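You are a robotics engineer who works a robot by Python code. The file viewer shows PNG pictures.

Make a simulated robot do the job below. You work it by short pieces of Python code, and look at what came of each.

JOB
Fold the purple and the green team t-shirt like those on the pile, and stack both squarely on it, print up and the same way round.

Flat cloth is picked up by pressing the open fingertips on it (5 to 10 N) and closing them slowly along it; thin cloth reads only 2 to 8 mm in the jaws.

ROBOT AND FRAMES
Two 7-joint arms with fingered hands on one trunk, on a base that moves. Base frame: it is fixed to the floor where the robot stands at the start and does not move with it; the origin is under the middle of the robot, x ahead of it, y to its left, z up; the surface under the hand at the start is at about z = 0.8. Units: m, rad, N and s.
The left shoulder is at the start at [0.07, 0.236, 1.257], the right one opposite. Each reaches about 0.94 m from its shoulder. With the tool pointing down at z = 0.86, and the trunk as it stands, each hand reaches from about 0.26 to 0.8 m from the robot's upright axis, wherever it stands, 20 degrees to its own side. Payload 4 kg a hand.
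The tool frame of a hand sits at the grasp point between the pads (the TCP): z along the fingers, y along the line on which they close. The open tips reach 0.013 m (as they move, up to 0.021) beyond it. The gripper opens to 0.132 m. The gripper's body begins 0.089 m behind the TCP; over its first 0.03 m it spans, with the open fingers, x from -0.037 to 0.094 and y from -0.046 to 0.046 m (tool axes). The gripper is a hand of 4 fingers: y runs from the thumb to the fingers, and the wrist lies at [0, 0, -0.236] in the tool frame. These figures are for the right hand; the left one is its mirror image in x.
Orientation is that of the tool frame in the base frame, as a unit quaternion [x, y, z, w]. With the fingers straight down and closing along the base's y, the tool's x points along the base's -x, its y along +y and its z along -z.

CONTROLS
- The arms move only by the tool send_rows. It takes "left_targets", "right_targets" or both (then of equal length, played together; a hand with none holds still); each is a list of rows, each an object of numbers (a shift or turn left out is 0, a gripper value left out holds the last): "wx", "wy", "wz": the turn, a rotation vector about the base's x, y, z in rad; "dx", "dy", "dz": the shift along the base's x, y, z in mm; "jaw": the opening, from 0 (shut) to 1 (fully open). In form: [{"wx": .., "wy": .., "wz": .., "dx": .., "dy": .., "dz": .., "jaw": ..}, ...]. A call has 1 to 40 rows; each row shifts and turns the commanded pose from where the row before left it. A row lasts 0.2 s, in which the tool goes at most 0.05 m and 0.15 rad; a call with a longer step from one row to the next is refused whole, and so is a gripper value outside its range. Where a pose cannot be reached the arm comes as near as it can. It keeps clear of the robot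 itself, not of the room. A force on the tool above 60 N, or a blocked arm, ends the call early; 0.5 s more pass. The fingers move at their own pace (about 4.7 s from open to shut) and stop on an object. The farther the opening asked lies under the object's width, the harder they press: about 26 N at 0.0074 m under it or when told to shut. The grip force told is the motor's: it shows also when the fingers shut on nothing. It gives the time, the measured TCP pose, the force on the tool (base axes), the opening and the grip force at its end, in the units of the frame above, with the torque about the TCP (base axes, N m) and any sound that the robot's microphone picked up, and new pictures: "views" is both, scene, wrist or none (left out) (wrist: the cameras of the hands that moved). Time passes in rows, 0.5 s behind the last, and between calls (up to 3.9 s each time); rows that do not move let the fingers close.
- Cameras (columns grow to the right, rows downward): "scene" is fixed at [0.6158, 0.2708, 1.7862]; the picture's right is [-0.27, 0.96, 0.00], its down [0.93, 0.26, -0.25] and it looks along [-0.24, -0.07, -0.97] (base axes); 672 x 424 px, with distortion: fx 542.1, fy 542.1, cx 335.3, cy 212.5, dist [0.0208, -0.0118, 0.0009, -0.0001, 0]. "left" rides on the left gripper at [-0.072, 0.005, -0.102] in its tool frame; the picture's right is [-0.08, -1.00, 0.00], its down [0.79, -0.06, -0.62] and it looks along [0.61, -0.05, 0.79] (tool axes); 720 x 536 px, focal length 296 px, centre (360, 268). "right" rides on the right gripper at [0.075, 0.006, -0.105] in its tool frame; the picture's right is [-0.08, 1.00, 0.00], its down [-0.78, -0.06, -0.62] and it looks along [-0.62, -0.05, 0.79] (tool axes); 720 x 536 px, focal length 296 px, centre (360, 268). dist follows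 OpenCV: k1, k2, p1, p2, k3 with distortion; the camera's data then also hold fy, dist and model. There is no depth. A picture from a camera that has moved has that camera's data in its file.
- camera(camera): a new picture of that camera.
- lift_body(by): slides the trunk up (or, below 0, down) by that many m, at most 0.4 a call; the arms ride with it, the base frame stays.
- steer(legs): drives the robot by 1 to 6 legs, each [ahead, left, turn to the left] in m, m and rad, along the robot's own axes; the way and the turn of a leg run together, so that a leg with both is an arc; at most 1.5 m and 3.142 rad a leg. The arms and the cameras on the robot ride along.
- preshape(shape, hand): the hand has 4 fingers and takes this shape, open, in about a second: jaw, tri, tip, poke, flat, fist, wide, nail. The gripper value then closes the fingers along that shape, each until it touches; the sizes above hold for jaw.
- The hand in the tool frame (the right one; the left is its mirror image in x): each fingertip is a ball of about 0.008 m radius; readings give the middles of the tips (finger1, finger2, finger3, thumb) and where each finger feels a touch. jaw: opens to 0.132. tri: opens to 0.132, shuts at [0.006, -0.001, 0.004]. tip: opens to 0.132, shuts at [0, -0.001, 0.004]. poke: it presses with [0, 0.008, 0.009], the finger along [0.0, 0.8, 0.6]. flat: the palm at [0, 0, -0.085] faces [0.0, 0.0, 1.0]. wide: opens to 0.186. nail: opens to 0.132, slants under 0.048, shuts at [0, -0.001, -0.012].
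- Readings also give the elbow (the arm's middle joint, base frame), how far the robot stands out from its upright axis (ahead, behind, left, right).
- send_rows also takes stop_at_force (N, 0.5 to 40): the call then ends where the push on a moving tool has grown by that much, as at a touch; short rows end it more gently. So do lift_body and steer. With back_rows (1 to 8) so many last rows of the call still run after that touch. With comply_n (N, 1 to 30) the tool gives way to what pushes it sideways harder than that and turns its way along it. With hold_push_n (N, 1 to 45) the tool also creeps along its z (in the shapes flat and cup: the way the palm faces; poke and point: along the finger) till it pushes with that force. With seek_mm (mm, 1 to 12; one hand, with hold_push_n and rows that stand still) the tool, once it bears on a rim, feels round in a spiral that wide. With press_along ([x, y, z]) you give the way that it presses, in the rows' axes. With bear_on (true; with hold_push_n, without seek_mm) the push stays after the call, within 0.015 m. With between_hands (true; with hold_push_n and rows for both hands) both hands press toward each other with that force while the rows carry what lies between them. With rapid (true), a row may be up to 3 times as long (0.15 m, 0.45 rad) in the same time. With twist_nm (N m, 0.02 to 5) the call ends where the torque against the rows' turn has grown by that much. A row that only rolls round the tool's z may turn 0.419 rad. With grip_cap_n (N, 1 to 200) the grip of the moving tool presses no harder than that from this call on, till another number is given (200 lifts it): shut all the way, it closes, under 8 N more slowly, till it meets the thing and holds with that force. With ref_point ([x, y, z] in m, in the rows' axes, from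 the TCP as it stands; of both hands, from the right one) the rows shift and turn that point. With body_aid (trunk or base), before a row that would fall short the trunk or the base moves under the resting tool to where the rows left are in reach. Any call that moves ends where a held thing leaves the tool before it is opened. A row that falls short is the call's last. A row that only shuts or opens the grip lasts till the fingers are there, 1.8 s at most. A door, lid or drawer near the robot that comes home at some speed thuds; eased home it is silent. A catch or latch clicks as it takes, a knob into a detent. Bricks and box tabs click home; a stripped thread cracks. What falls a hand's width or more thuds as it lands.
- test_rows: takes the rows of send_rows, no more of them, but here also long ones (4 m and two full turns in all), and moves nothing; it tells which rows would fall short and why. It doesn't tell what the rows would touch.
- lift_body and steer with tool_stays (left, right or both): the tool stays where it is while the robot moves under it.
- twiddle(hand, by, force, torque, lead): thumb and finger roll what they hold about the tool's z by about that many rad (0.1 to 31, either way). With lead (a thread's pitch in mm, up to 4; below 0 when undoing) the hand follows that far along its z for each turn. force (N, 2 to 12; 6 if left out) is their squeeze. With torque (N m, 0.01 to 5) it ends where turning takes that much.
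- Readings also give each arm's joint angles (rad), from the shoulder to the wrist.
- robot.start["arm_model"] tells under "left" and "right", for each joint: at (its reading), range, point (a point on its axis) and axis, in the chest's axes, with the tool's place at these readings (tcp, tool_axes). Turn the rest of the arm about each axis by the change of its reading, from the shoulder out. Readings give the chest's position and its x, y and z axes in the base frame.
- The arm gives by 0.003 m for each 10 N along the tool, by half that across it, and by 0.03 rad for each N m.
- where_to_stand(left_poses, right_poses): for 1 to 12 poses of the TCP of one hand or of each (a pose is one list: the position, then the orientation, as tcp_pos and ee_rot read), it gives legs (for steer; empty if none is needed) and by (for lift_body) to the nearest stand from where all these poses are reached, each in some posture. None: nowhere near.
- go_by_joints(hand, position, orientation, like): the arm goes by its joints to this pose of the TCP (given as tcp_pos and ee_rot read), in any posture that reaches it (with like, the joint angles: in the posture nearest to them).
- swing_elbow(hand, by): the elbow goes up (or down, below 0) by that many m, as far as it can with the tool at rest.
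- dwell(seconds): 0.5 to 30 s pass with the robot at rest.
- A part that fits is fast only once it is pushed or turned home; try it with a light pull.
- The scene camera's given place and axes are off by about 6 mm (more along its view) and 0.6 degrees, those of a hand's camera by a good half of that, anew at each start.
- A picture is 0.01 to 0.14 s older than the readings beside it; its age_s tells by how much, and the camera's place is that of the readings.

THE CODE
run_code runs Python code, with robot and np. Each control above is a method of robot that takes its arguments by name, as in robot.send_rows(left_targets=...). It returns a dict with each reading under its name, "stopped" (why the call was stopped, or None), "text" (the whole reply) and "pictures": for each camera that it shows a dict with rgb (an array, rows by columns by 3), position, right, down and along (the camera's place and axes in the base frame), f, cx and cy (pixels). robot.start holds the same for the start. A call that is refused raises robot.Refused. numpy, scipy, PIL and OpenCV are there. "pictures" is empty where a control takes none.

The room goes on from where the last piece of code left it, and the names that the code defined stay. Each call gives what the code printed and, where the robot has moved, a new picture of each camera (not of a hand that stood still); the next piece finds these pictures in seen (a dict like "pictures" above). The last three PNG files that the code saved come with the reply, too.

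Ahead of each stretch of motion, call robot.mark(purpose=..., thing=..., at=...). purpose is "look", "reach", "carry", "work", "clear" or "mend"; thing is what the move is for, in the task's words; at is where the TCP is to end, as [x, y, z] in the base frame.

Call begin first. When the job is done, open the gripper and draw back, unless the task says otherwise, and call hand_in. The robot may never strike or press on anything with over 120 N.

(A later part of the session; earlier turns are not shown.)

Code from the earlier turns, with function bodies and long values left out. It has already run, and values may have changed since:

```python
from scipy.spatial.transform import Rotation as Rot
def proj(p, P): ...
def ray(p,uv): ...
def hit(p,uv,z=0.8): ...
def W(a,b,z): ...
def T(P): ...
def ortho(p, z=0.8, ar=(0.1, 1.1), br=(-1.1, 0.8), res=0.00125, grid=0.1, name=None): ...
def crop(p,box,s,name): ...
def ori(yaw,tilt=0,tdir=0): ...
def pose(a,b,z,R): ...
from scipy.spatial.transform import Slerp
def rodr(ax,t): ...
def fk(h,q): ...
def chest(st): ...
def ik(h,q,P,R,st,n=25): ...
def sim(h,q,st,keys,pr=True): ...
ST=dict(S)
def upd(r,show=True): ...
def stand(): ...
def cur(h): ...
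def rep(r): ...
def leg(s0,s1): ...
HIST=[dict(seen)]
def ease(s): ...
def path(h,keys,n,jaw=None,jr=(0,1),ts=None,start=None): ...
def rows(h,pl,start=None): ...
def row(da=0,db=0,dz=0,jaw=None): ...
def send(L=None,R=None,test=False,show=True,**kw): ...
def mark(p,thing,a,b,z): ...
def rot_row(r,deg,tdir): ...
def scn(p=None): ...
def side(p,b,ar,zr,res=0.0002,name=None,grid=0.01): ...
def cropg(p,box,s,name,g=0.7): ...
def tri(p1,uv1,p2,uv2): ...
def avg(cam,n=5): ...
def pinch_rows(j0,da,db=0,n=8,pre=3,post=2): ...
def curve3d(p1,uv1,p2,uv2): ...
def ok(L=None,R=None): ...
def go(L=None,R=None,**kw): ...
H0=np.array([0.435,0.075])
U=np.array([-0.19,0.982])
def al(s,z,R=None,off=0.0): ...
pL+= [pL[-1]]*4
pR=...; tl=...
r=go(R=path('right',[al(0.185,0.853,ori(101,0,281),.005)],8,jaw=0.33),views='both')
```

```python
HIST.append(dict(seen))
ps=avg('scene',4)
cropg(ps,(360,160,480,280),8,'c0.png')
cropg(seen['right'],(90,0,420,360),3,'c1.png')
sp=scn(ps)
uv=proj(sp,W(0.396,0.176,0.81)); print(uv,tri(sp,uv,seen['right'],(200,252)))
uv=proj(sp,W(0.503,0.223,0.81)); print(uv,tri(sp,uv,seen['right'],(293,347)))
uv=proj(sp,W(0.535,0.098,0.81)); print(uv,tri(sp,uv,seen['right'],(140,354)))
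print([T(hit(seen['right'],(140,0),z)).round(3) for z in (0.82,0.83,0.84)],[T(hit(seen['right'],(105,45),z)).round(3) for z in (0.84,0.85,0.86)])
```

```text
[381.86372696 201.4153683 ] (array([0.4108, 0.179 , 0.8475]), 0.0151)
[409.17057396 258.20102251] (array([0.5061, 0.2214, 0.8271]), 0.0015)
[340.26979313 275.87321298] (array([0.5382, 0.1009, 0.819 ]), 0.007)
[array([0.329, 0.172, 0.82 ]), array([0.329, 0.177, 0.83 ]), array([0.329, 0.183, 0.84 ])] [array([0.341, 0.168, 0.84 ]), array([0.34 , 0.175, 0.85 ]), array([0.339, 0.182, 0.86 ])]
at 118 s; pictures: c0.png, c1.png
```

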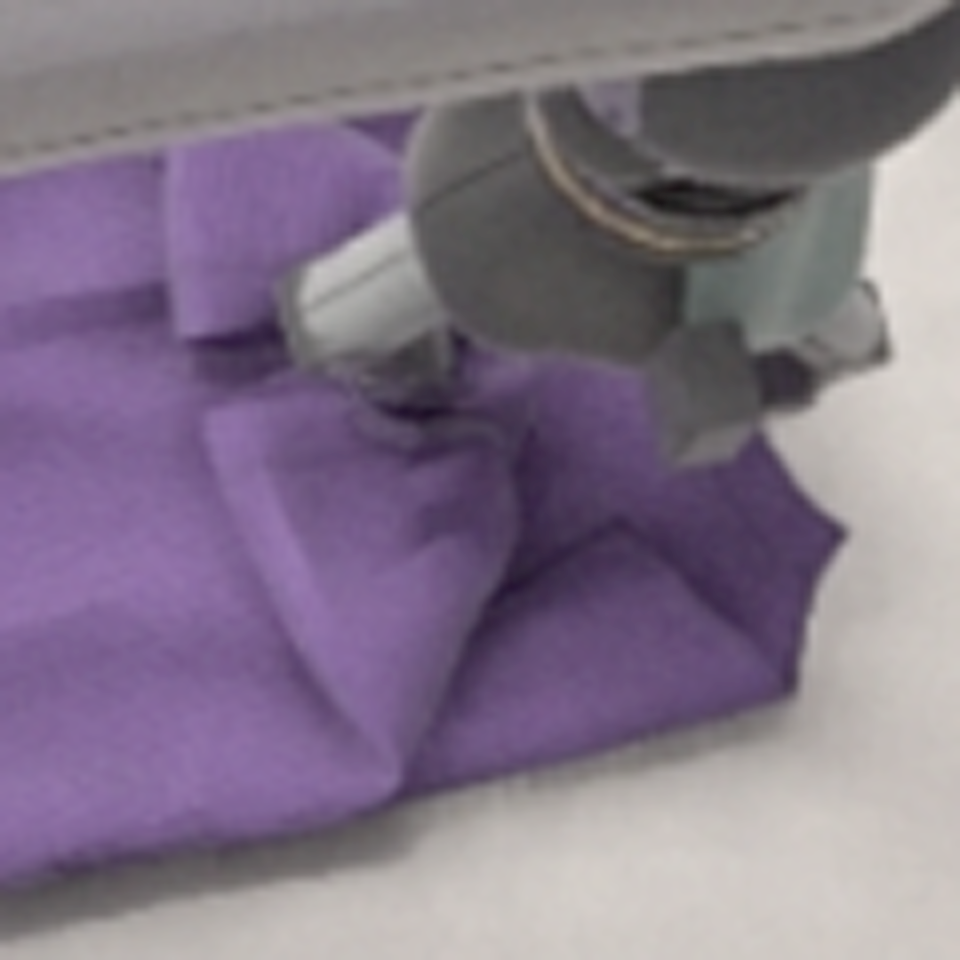

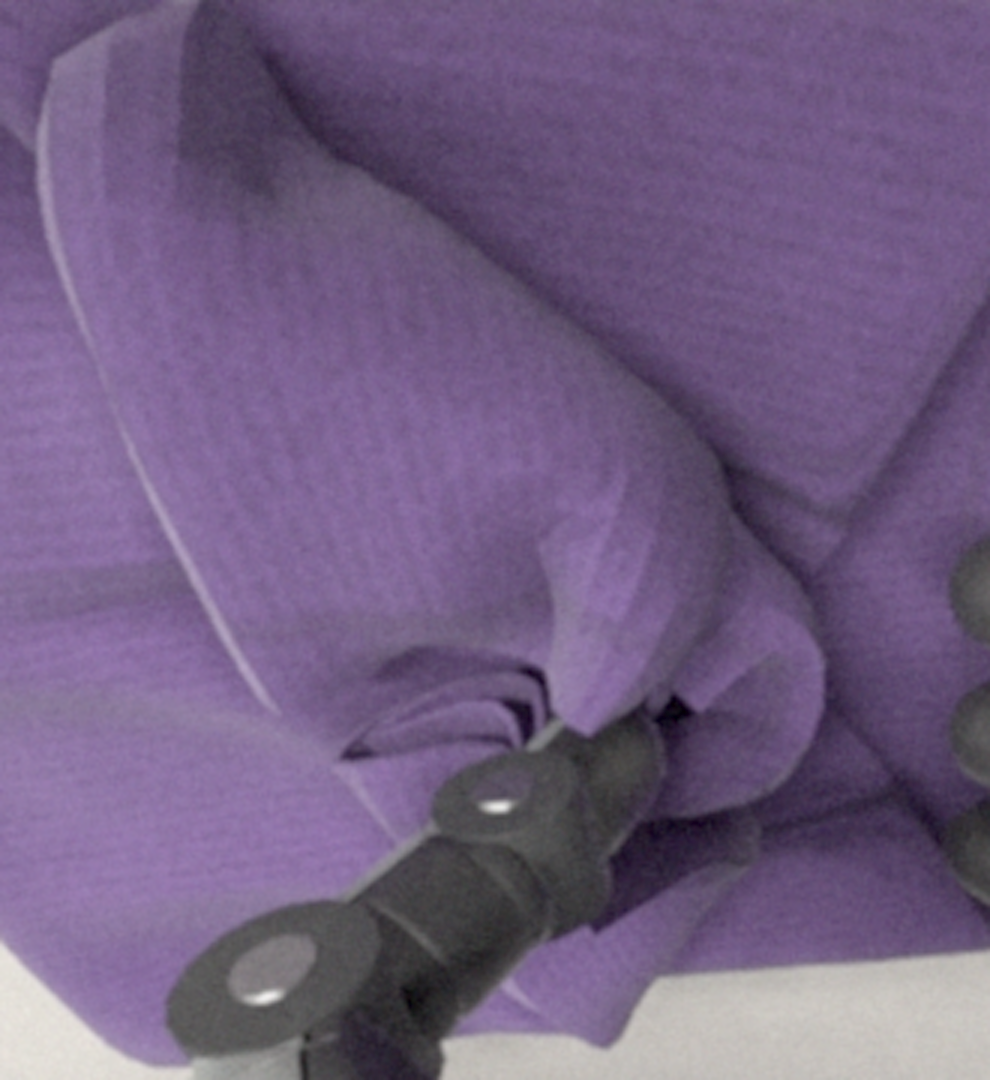

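```python
mark('mend','purple t-shirt, folded-back hem corners',*al(0.145,0.834)[:3])
pR=path('right',[al(0.165,0.885,ori(101,4,101),.005),al(0.08,0.888,ori(101,18,101)),al(0.022,0.855,ori(101,28,101)),al(0.018,0.826,ori(101,28,101))],14,jaw=0.06,jr=(0.3,1))
pL=path('left',[(0.395,0.40,0.905,ori(235,0,0)),al(0.20,0.905,ori(281,5,101))],14,jaw=0.76)
r=go(L=pL,R=pR,show=False)
r=send(R=[row()]*3,hold_push_n=5,bear_on=True,views='both')
ortho(scn(r['pictures']['scene']),z=0.83,ar=(0.25,0.6),br=(0.0,0.4),res=0.0004,grid=0.05,name='c2.png')
```

```text
t 122.7 stopped: None stand [0.072 0.069 7.92  0.   ]
  left [0.3975 0.2716 0.9046] yaw -79 z [-0.02  0.09 -1.  ] F [-0.3  0.4  0. ] w 0.0996 g 0.1 q [ 1.84  0.53 -2.03  2.35 -1.27 -0.03  1.82] elb [0.39 0.5  1.33]
  right [0.4326 0.0946 0.8233] yaw 101 z [-0.09  0.46 -0.88] F [ 0.5 -0.8  1.7] w 0.0088 g 0.1 q [ 1.47  0.68 -2.03  2.16 -0.68 -0.23  1.23] elb [ 0.48 -0.31  1.21]
at 123 s; pictures: scene, right, left, c2.png
```

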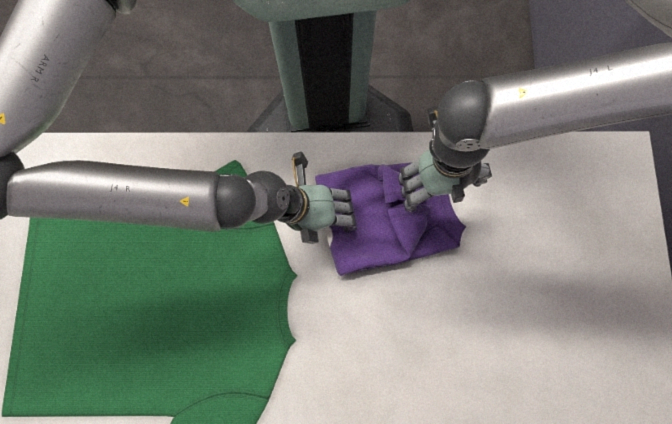

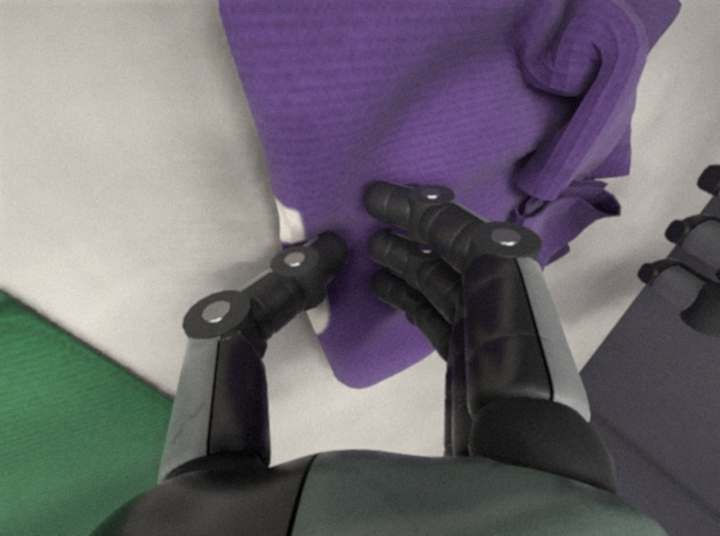

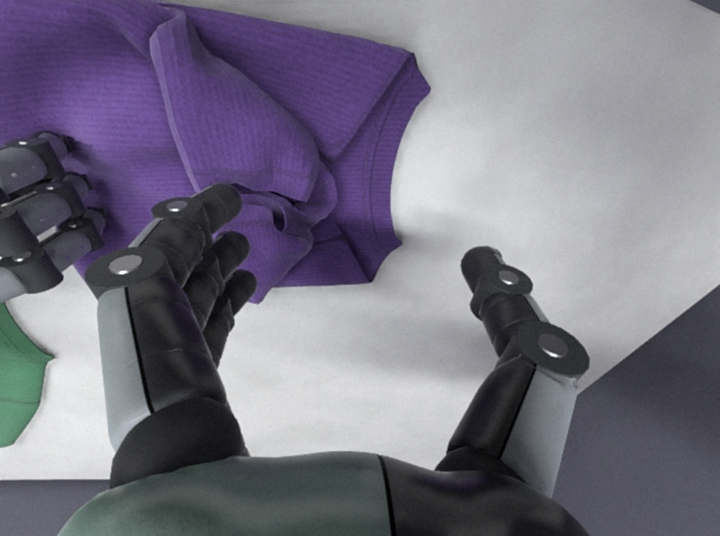

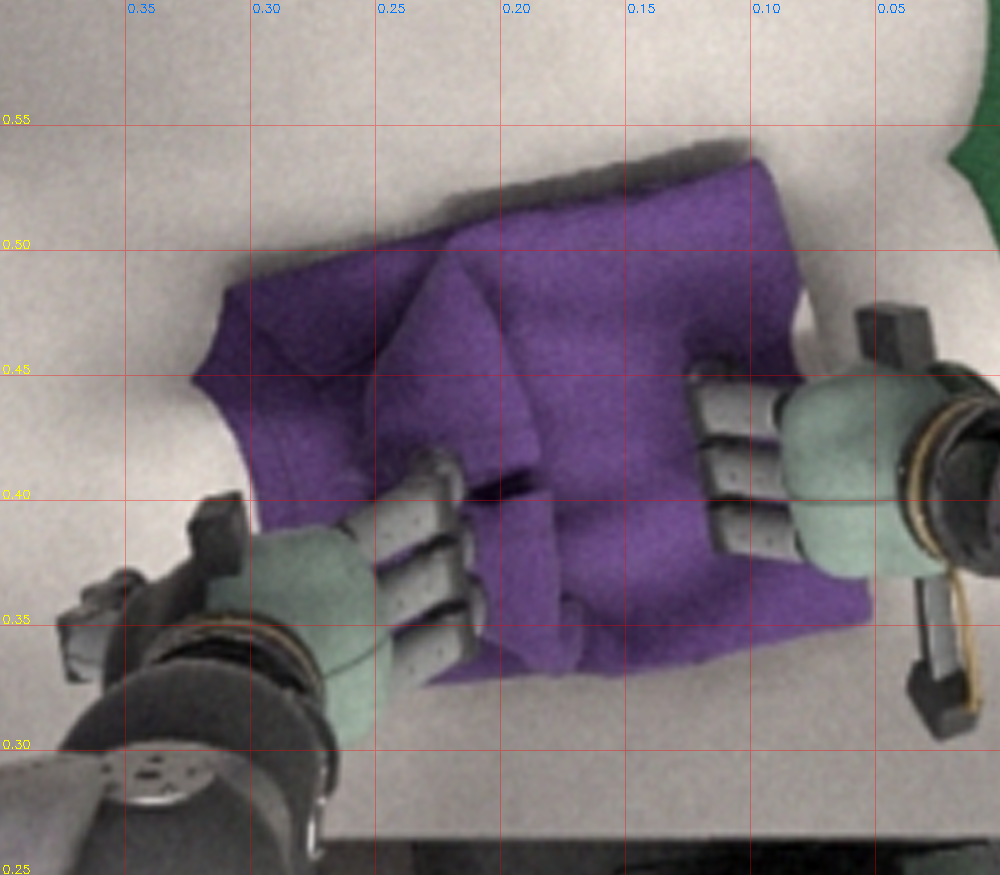

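```python
HIST.append(dict(seen))
o=-0.006
p1=path('left',[al(0.152,0.885,None,o),al(0.146,0.85,None,o),al(0.148,0.835,None,o),al(0.170,0.834,ori(281,7,101),o)],9)
r=go(L=p1,show=False)
cropg(robot.camera(camera='right')['pictures']['right'],(400,0,720,340),3,'c0.png')
p2=path('left',[al(0.183,0.858,ori(281,10,101),o),al(0.205,0.875,ori(281,12,101),o),al(0.232,0.878,ori(281,12,101),o)],8)
r=go(L=p2,views='both')
cropg(robot.camera(camera='right')['pictures']['right'],(400,0,720,340),3,'c1.png')
ortho(scn(r['pictures']['scene']),z=0.83,ar=(0.25,0.6),br=(0.0,0.4),res=0.0004,grid=0.05,name='c2.png')
```

```text
t 127.6 stopped: None stand [7.20e-02 6.90e-02 7.92e+00 2.00e-03]
  left [0.3848 0.302  0.8773] yaw -79 z [-0.04  0.21 -0.98] F [-0.5  0.  -0.1] w 0.1006 g 0.1 q [ 1.84  0.44 -2.17  2.33 -1.25 -0.08  1.86] elb [0.4  0.48 1.33]
  right [0.4316 0.097  0.8224] yaw 101 z [-0.09  0.46 -0.88] F [ 0.3 -0.6  6.8] w 0.0068 g 0.2 q [ 1.46  0.67 -2.03  2.15 -0.68 -0.23  1.23] elb [ 0.48 -0.31  1.21]
at 128 s; pictures: scene, left, c0.png, c1.png, c2.png
```

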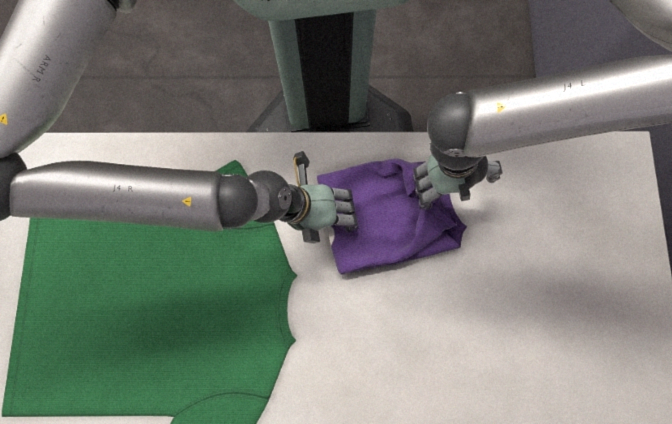

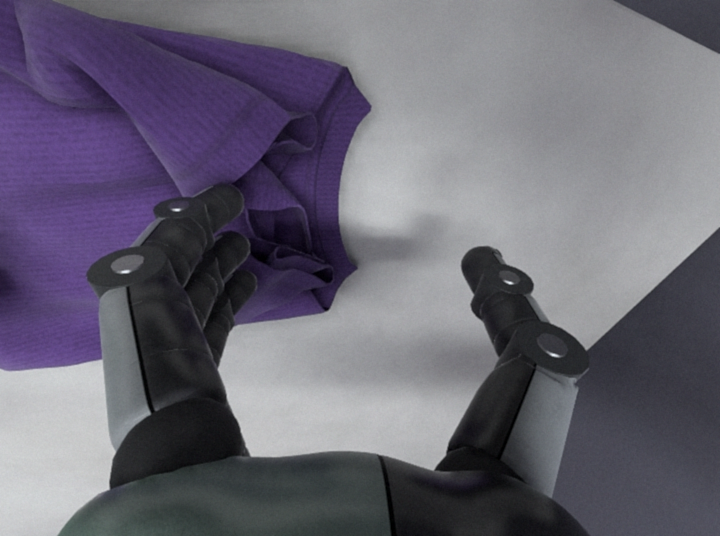

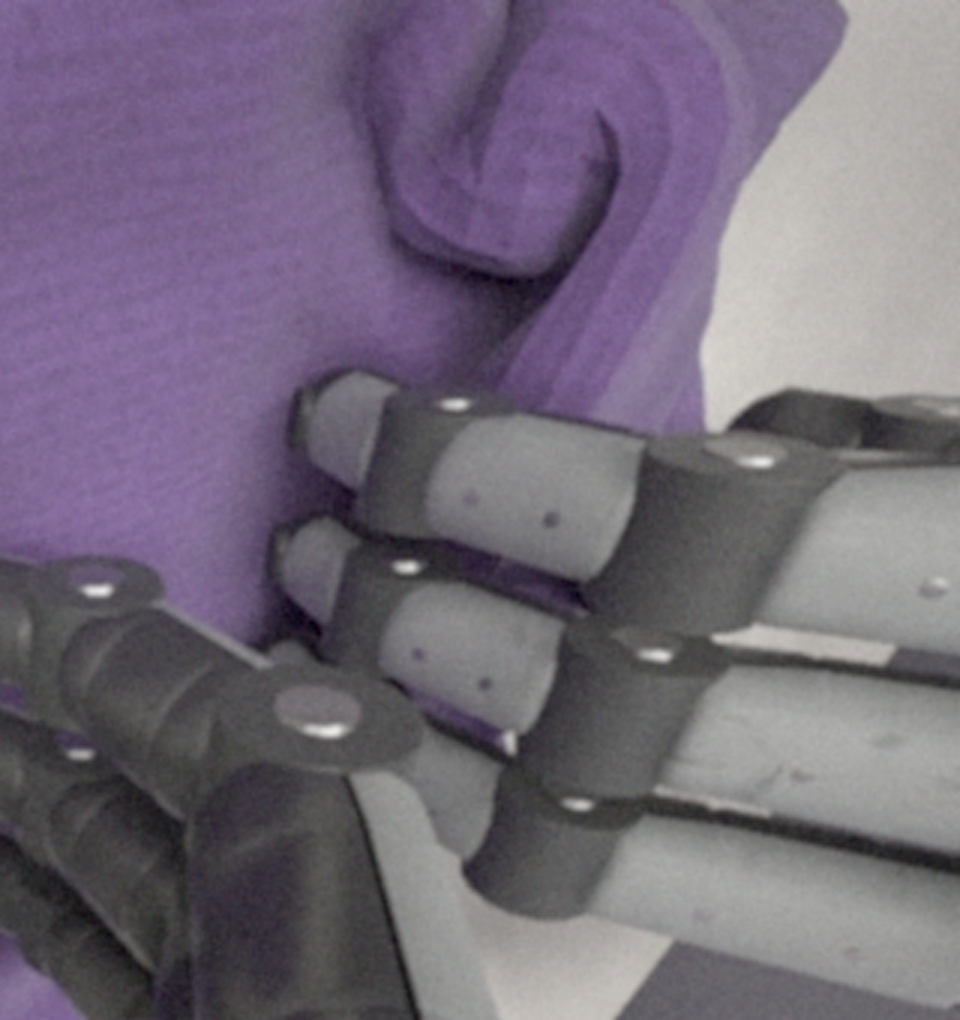

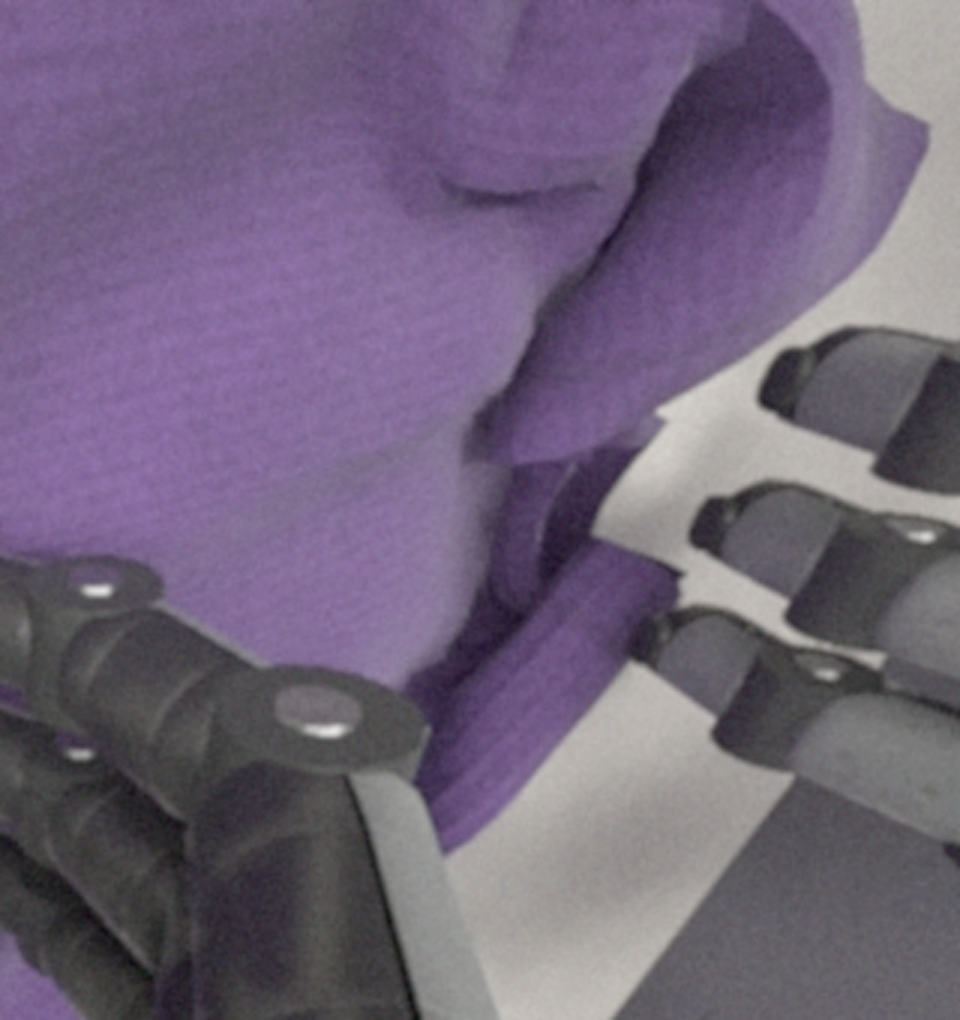

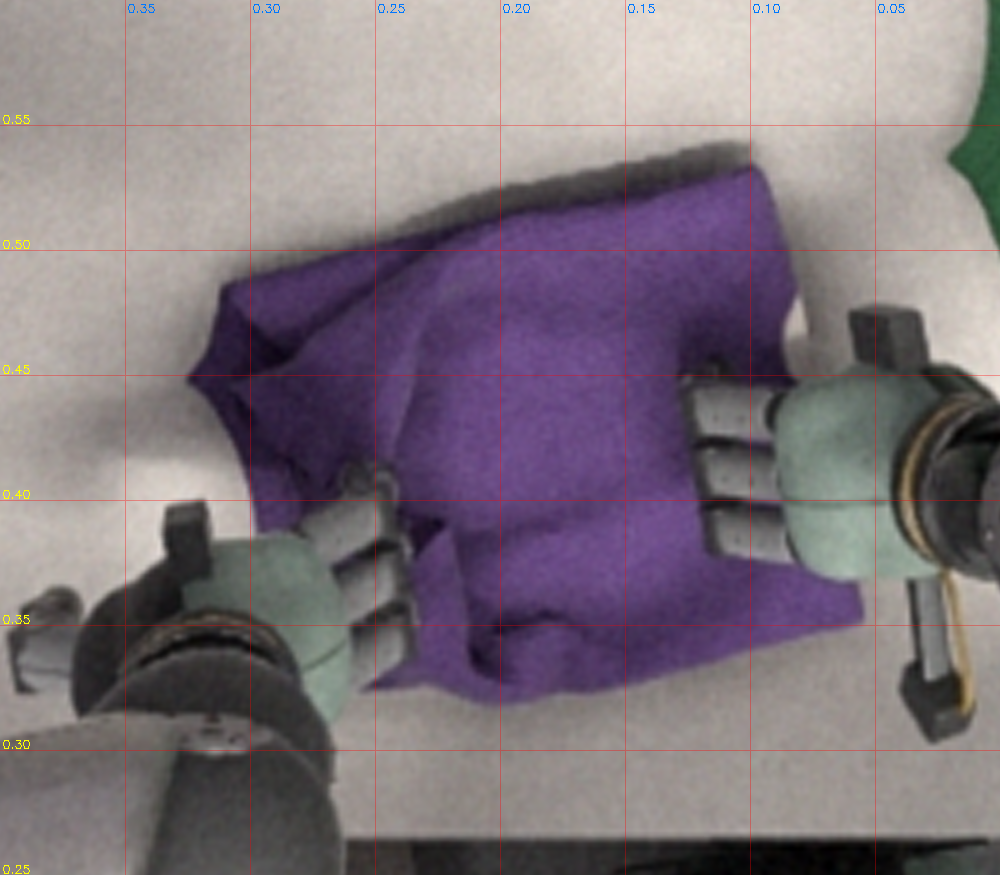

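```python
HIST.append(dict(seen))
ps=avg('scene',4); pr_=avg('right',3); pl_=avg('left',3); sp=scn(ps)
cropg(ps,(370,150,490,280),7,'c0.png')
cropg(pl_,(0,0,400,360),3,'c1.png')
uv=proj(sp,W(0.392,0.219,0.83)); print('near tip',tri(sp,uv,pr_,(570,154)),tri(pl_,(187,199),pr_,(570,154)))
for z in (0.845,0.855,0.865): print(z,[T(hit(pr_,u,z)).round(3) for u in [(598,178),(627,192)]],[proj(sp,hit(pr_,u,z)).round(0) for u in [(598,178),(627,192)]])
```

```text
near tip (array([0.3911, 0.2195, 0.8251]), 0.001) (array([0.395 , 0.2258, 0.823 ]), 0.0058)
0.845 [array([0.398, 0.215, 0.845]), array([0.408, 0.257, 0.845])] [array([405., 197.]), array([429., 203.])]
0.855 [array([0.394, 0.191, 0.855]), array([0.403, 0.227, 0.855])] [array([392., 193.]), array([413., 198.])]
0.865 [array([0.389, 0.167, 0.865]), array([0.397, 0.197, 0.865])] [array([379., 189.]), array([396., 193.])]
at 128 s; pictures: c0.png, c1.png
```

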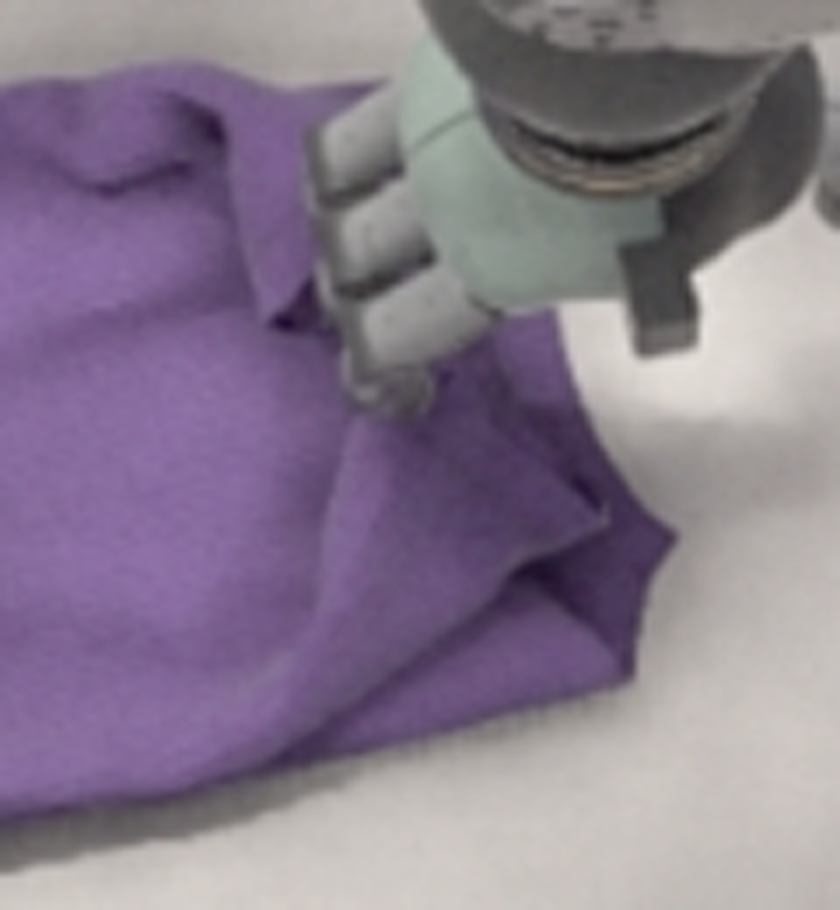

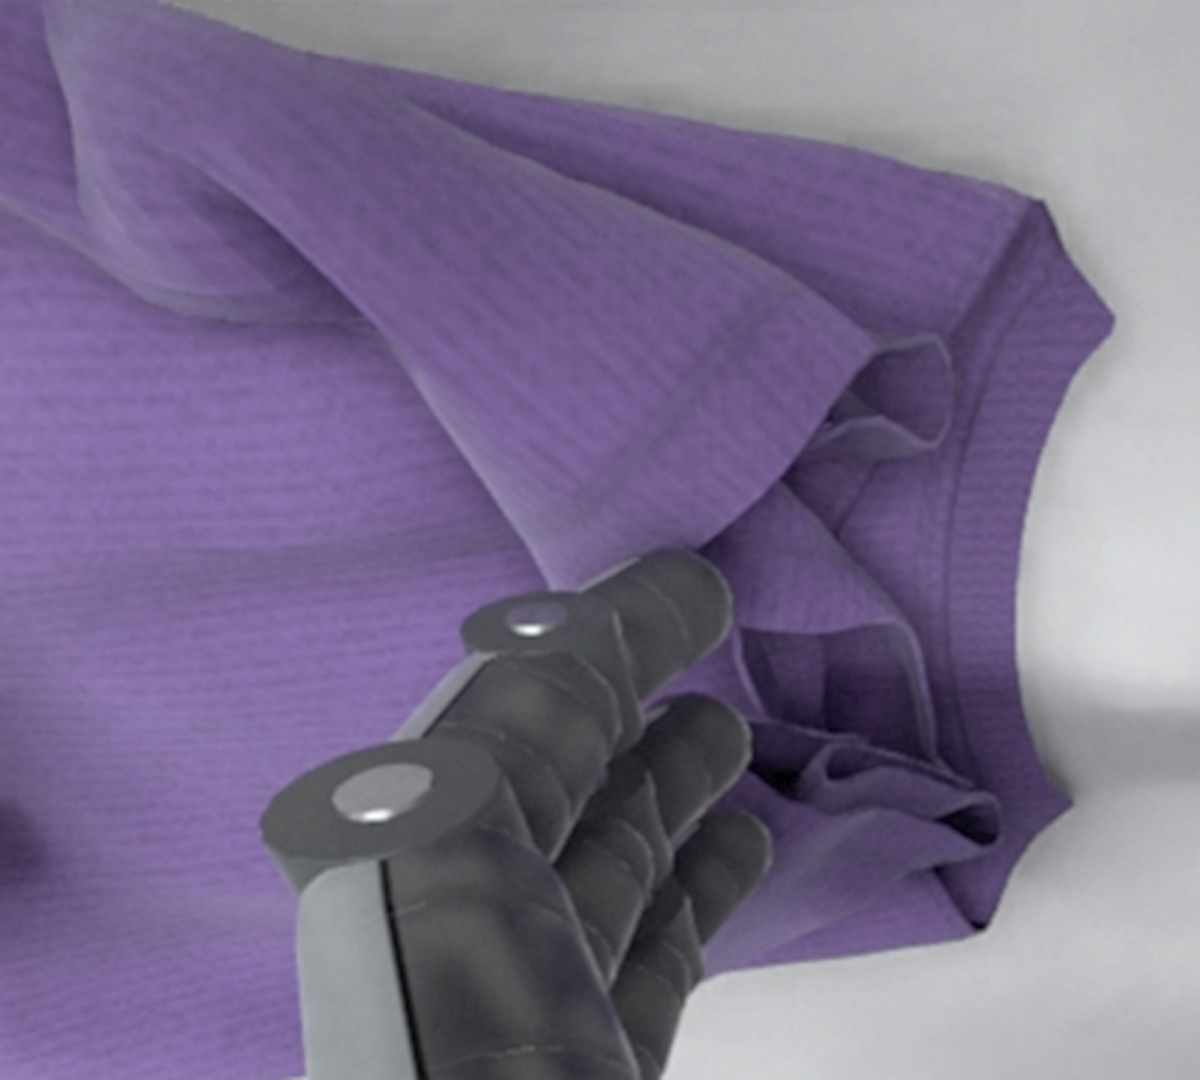

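```python
def tipk(h,i,a,b,z,R,off=None):
    t=np.array(ST[h+'_fingertips'][i] if off is None else off); P=T(W(a,b,z)-R.apply(t)); return (P[0],P[1],P[2],R)
k=[tipk('left',1,0.420,0.215,0.862,ori(258,10,78)),tipk('left',1,0.426,0.212,0.826,ori(242,10,62)),tipk('left',1,0.438,0.240,0.827,ori(236,12,56)),
   tipk('left',1,0.452,0.262,0.848,ori(225,14,45)),tipk('left',1,0.476,0.283,0.850,ori(215,12,35)),tipk('left',1,0.486,0.290,0.838,ori(212,10,32)),tipk('left',1,0.480,0.288,0.822,ori(212,10,32))]
mark('mend','purple t-shirt, far hem corner',*k[-1][:3])
r=go(L=path('left',k,24),views='both')
cropg(robot.camera(camera='right')['pictures']['right'],(400,0,720,400),2,'c1.png')
ortho(scn(r['pictures']['scene']),z=0.82,ar=(0.25,0.6),br=(0.0,0.4),res=0.0004,grid=0.05,name='c2.png')
```

```text
t 133.5 stopped: None stand [0.072 0.069 7.92  0.   ]
  left [0.5273 0.3175 0.8376] yaw -148 z [ 0.15  0.09 -0.99] F [-0.3  0.2  0.6] w 0.1008 g 0.1 q [ 1.76  0.55 -2.2   1.98 -1.06 -0.22  0.23] elb [0.39 0.51 1.3 ]
  right [0.4314 0.0978 0.8185] yaw 101 z [-0.09  0.46 -0.88] F [ 0.6 -1.1  4. ] w 0.005 g 0.5 q [ 1.45  0.67 -2.03  2.15 -0.67 -0.24  1.23] elb [ 0.48 -0.31  1.21]
at 134 s; pictures: scene, right, left, c1.png, c2.png
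```

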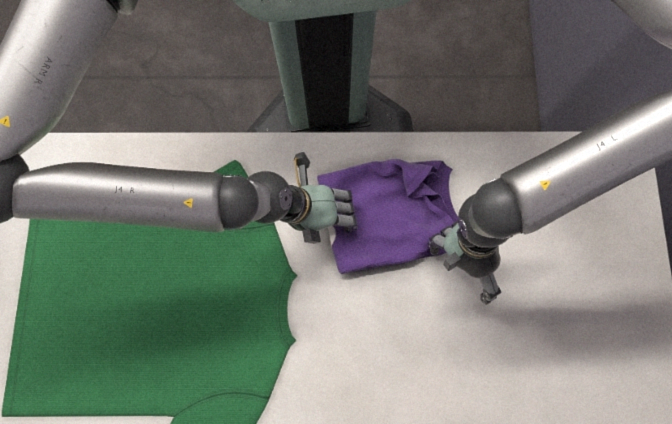

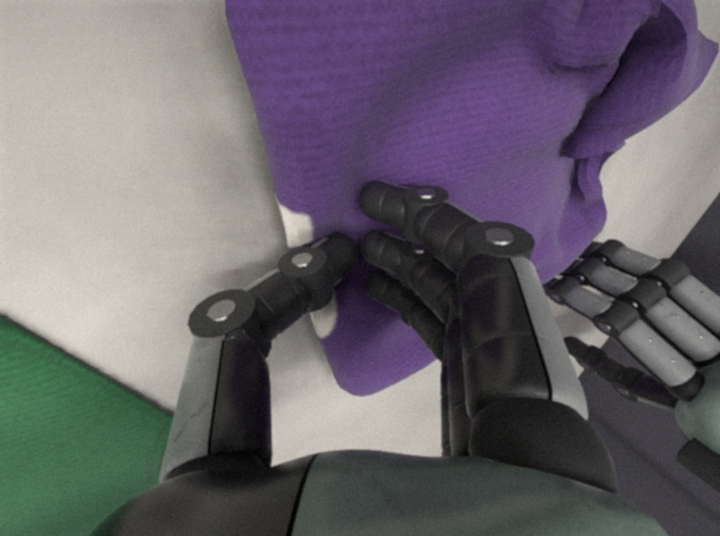

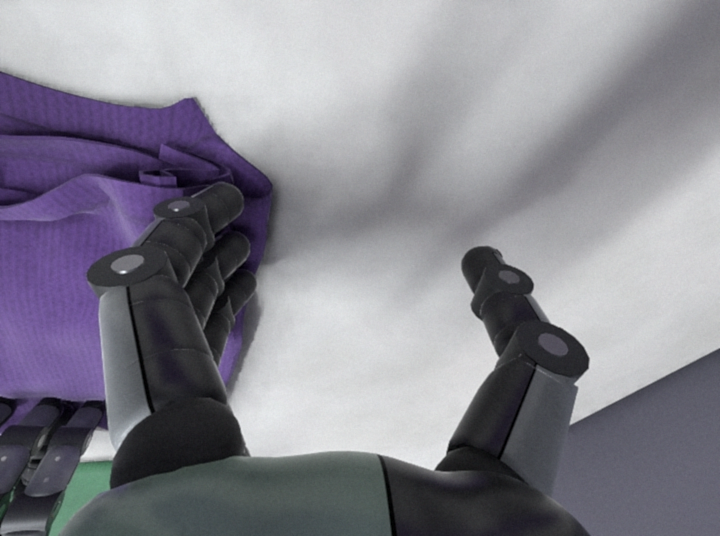

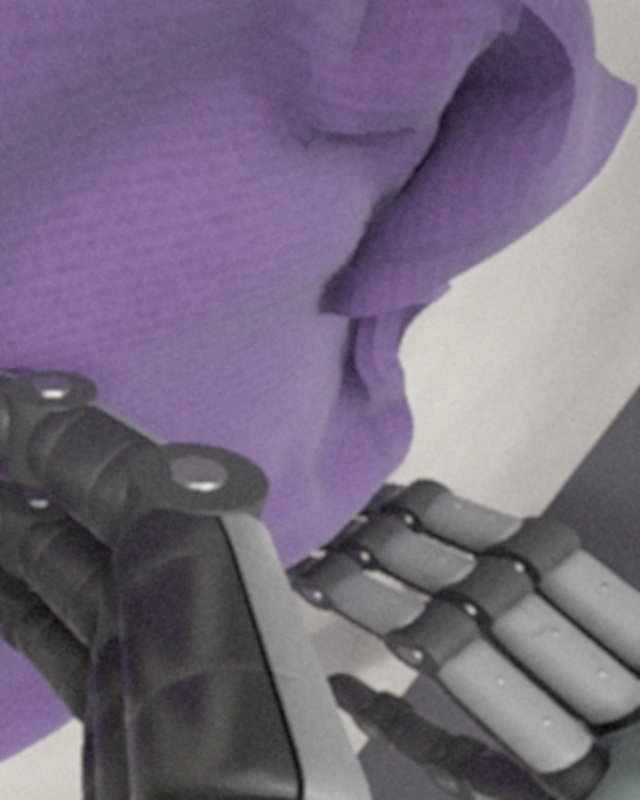

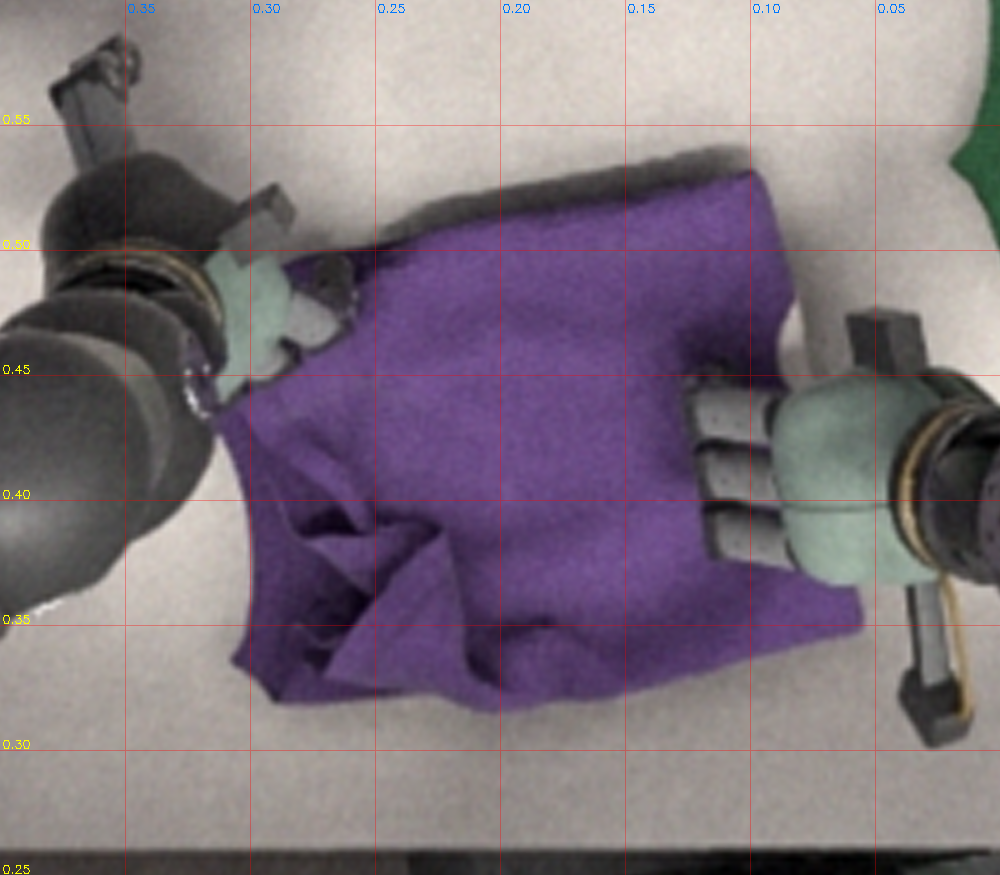

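```python
HIST.append(dict(seen))
k=[(0.50,0.31,0.885,ori(200,5,60)),tipk('left',3,0.392,0.19,0.862,ori(140,18,140)),tipk('left',3,0.376,0.192,0.826,ori(132,20,132))]
mark('mend','purple t-shirt, near hem corner',0.27,0.28,0.845)
p1=path('left',k,14)
k=[tipk('left',3,0.362,0.228,0.826,ori(136,22,136)),tipk('left',3,0.350,0.240,0.850,ori(145,24,145)),tipk('left',3,0.322,0.252,0.854,ori(155,24,155)),tipk('left',3,0.308,0.258,0.840,ori(160,24,160)),tipk('left',3,0.320,0.256,0.823,ori(160,22,160))]
p2=path('left',k,18,start=p1[-1][:2])
r=go(L=p1+p2,views='both')
cropg(robot.camera(camera='right')['pictures']['right'],(400,0,720,400),2,'c1.png')
ortho(scn(r['pictures']['scene']),z=0.82,ar=(0.25,0.6),br=(0.0,0.4),res=0.0004,grid=0.05,name='c2.png')
```

```text
t 140.6 stopped: None stand [0.072 0.069 7.92  0.   ]
  left [0.2694 0.2734 0.8492] yaw 160 z [-0.36  0.13 -0.93] F [-1.  -0.   0.4] w 0.1006 g 0.0 q [ 1.73  0.41 -2.23  2.38 -1.11  0.07 -0.21] elb [0.42 0.47 1.29]
  right [0.431  0.0996 0.8168] yaw 101 z [-0.09  0.46 -0.88] F [-0.1 -0.9  5.3] w 0.0042 g 0.8 q [ 1.44  0.66 -2.02  2.14 -0.67 -0.24  1.23] elb [ 0.48 -0.3   1.21]
at 141 s; pictures: scene, left, c1.png, c2.png
```

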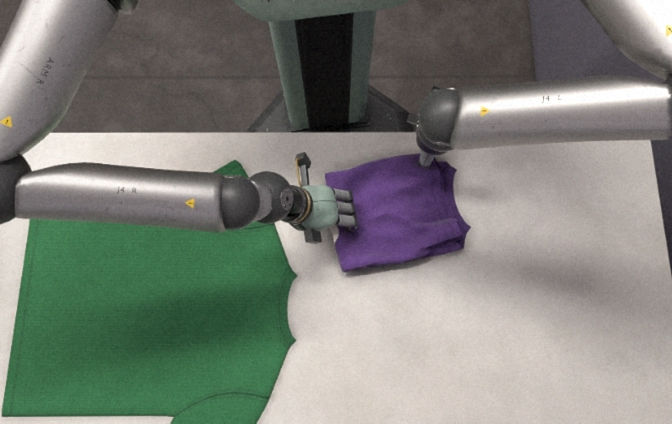

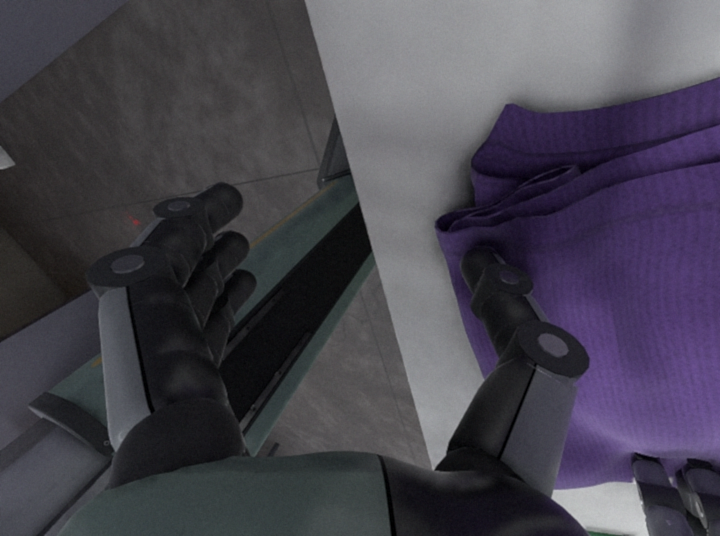

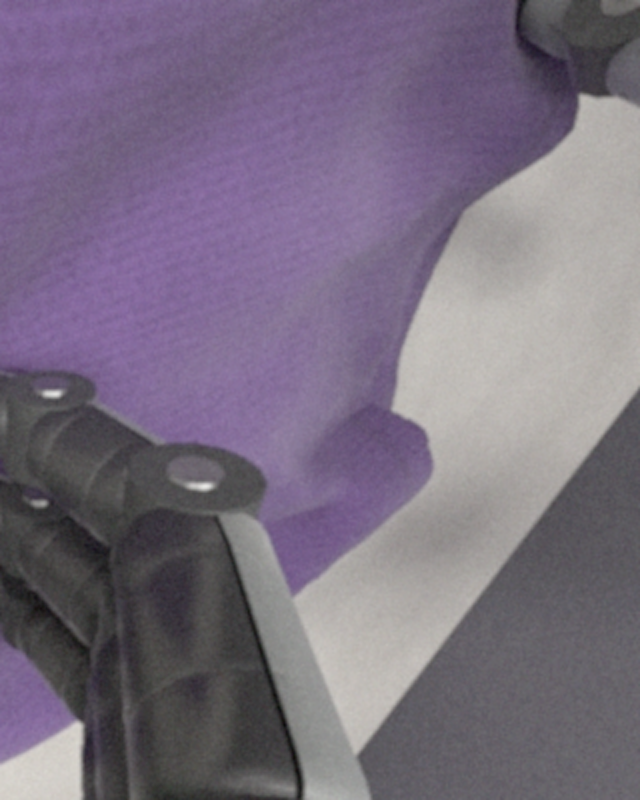

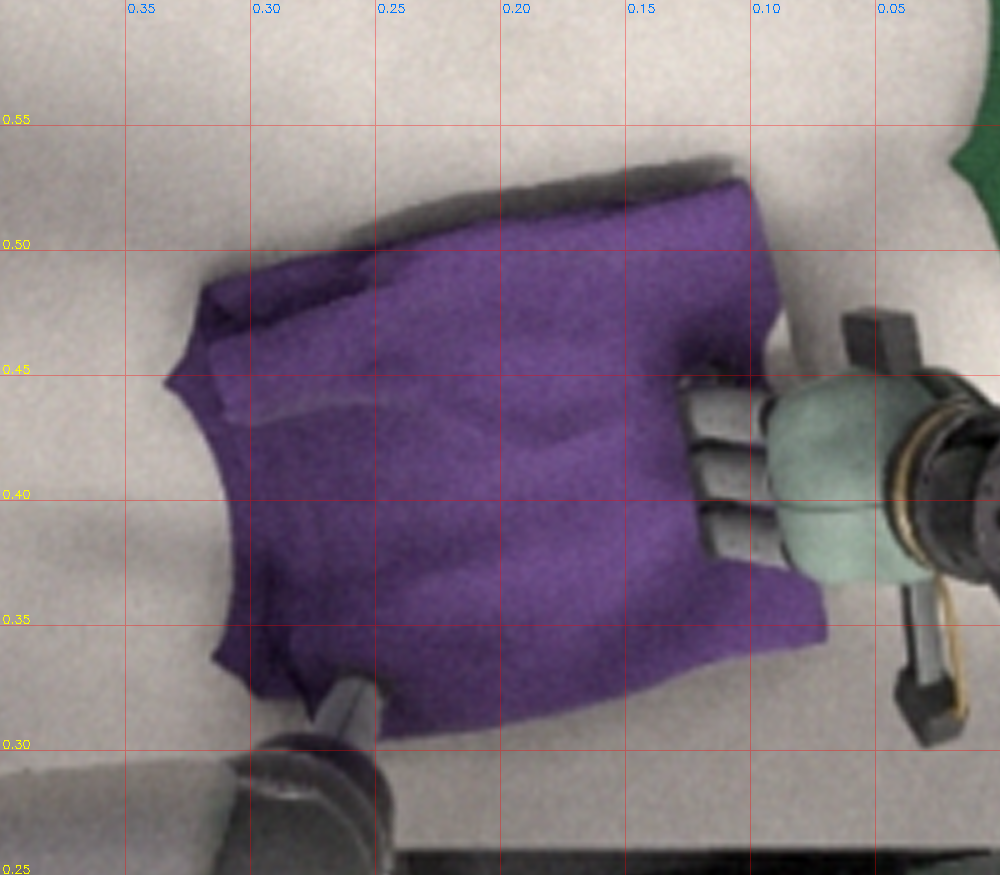

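```python
HIST.append(dict(seen))
k=[tipk('left',3,0.335,0.252,0.85,ori(155,20,155)),tipk('left',3,0.41,0.228,0.85,ori(135,15,135)),tipk('left',3,0.42,0.225,0.822,ori(130,15,130))]
mark('reach','folded purple t-shirt',*k[-1][:3])
r=go(L=path('left',k,8),show=False)
def slide(h,C0,C1,ang,n,R1):
    """rows that carry the thumb tip of hand h along with a flat thing: C0->C1 (a,b), turning by ang deg"""
    P,R=cur(h); t=np.array(ST[h+'_fingertips'][3]); X=T(P+R.apply(t)); sl=Slerp([0,1],Rot.concatenate([R,R1])); out=[]
    for i in range(1,n+1):
        s=ease(i/n); th=np.radians(ang*s); M=np.array([[np.cos(th),-np.sin(th)],[np.sin(th),np.cos(th)]])
        p=np.array(C0)+(np.array(C1)-C0)*s+M@(X[:2]-C0); Ri=sl(min(1,s))
        out.append((W(p[0],p[1],X[2])-Ri.apply(t),Ri,None))
    return out
C0=np.array([0.411,0.2075]); C1=np.array([0.315,0.17])
pL=rows('left',slide('left',C0,C1,79,16,ori(180,15,180))); pR=rows('right',slide('right',C0,C1,79,16,ori(180,22,180)))
mark('carry','folded purple t-shirt',0.23,0.185,0.84)
r=go(L=[row()]*3+pL,R=[row()]*3+pR,hold_push_n=4,press_along=[0,0,-1],views='both')
ortho(scn(r['pictures']['scene']),z=0.81,ar=(0.12,0.55),br=(-0.05,0.4),res=0.0005,grid=0.05,name='c2.png')
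```

```text
t 147.0 stopped: None stand [7.20e-02 6.90e-02 7.92e+00 1.00e-03]
  left [0.2436 0.1826 0.8357] yaw -180 z [-0.25 -0.01 -0.97] F [0.9 1.1 4.9] w 0.1008 g 0.1 q [ 1.58  0.24 -2.1   2.43 -1.1  -0.16  0.38] elb [0.44 0.41 1.24]
  right [0.4243 0.1693 0.8193] yaw 180 z [-0.37 -0.   -0.93] F [ 0.3 -0.2  4.3] w 0.0042 g 1.3 q [ 1.63 -0.   -2.11  1.61 -0.96  0.41  0.19] elb [ 0.51 -0.08  1.26]
at 147 s; pictures: scene, right, left, c2.png
```

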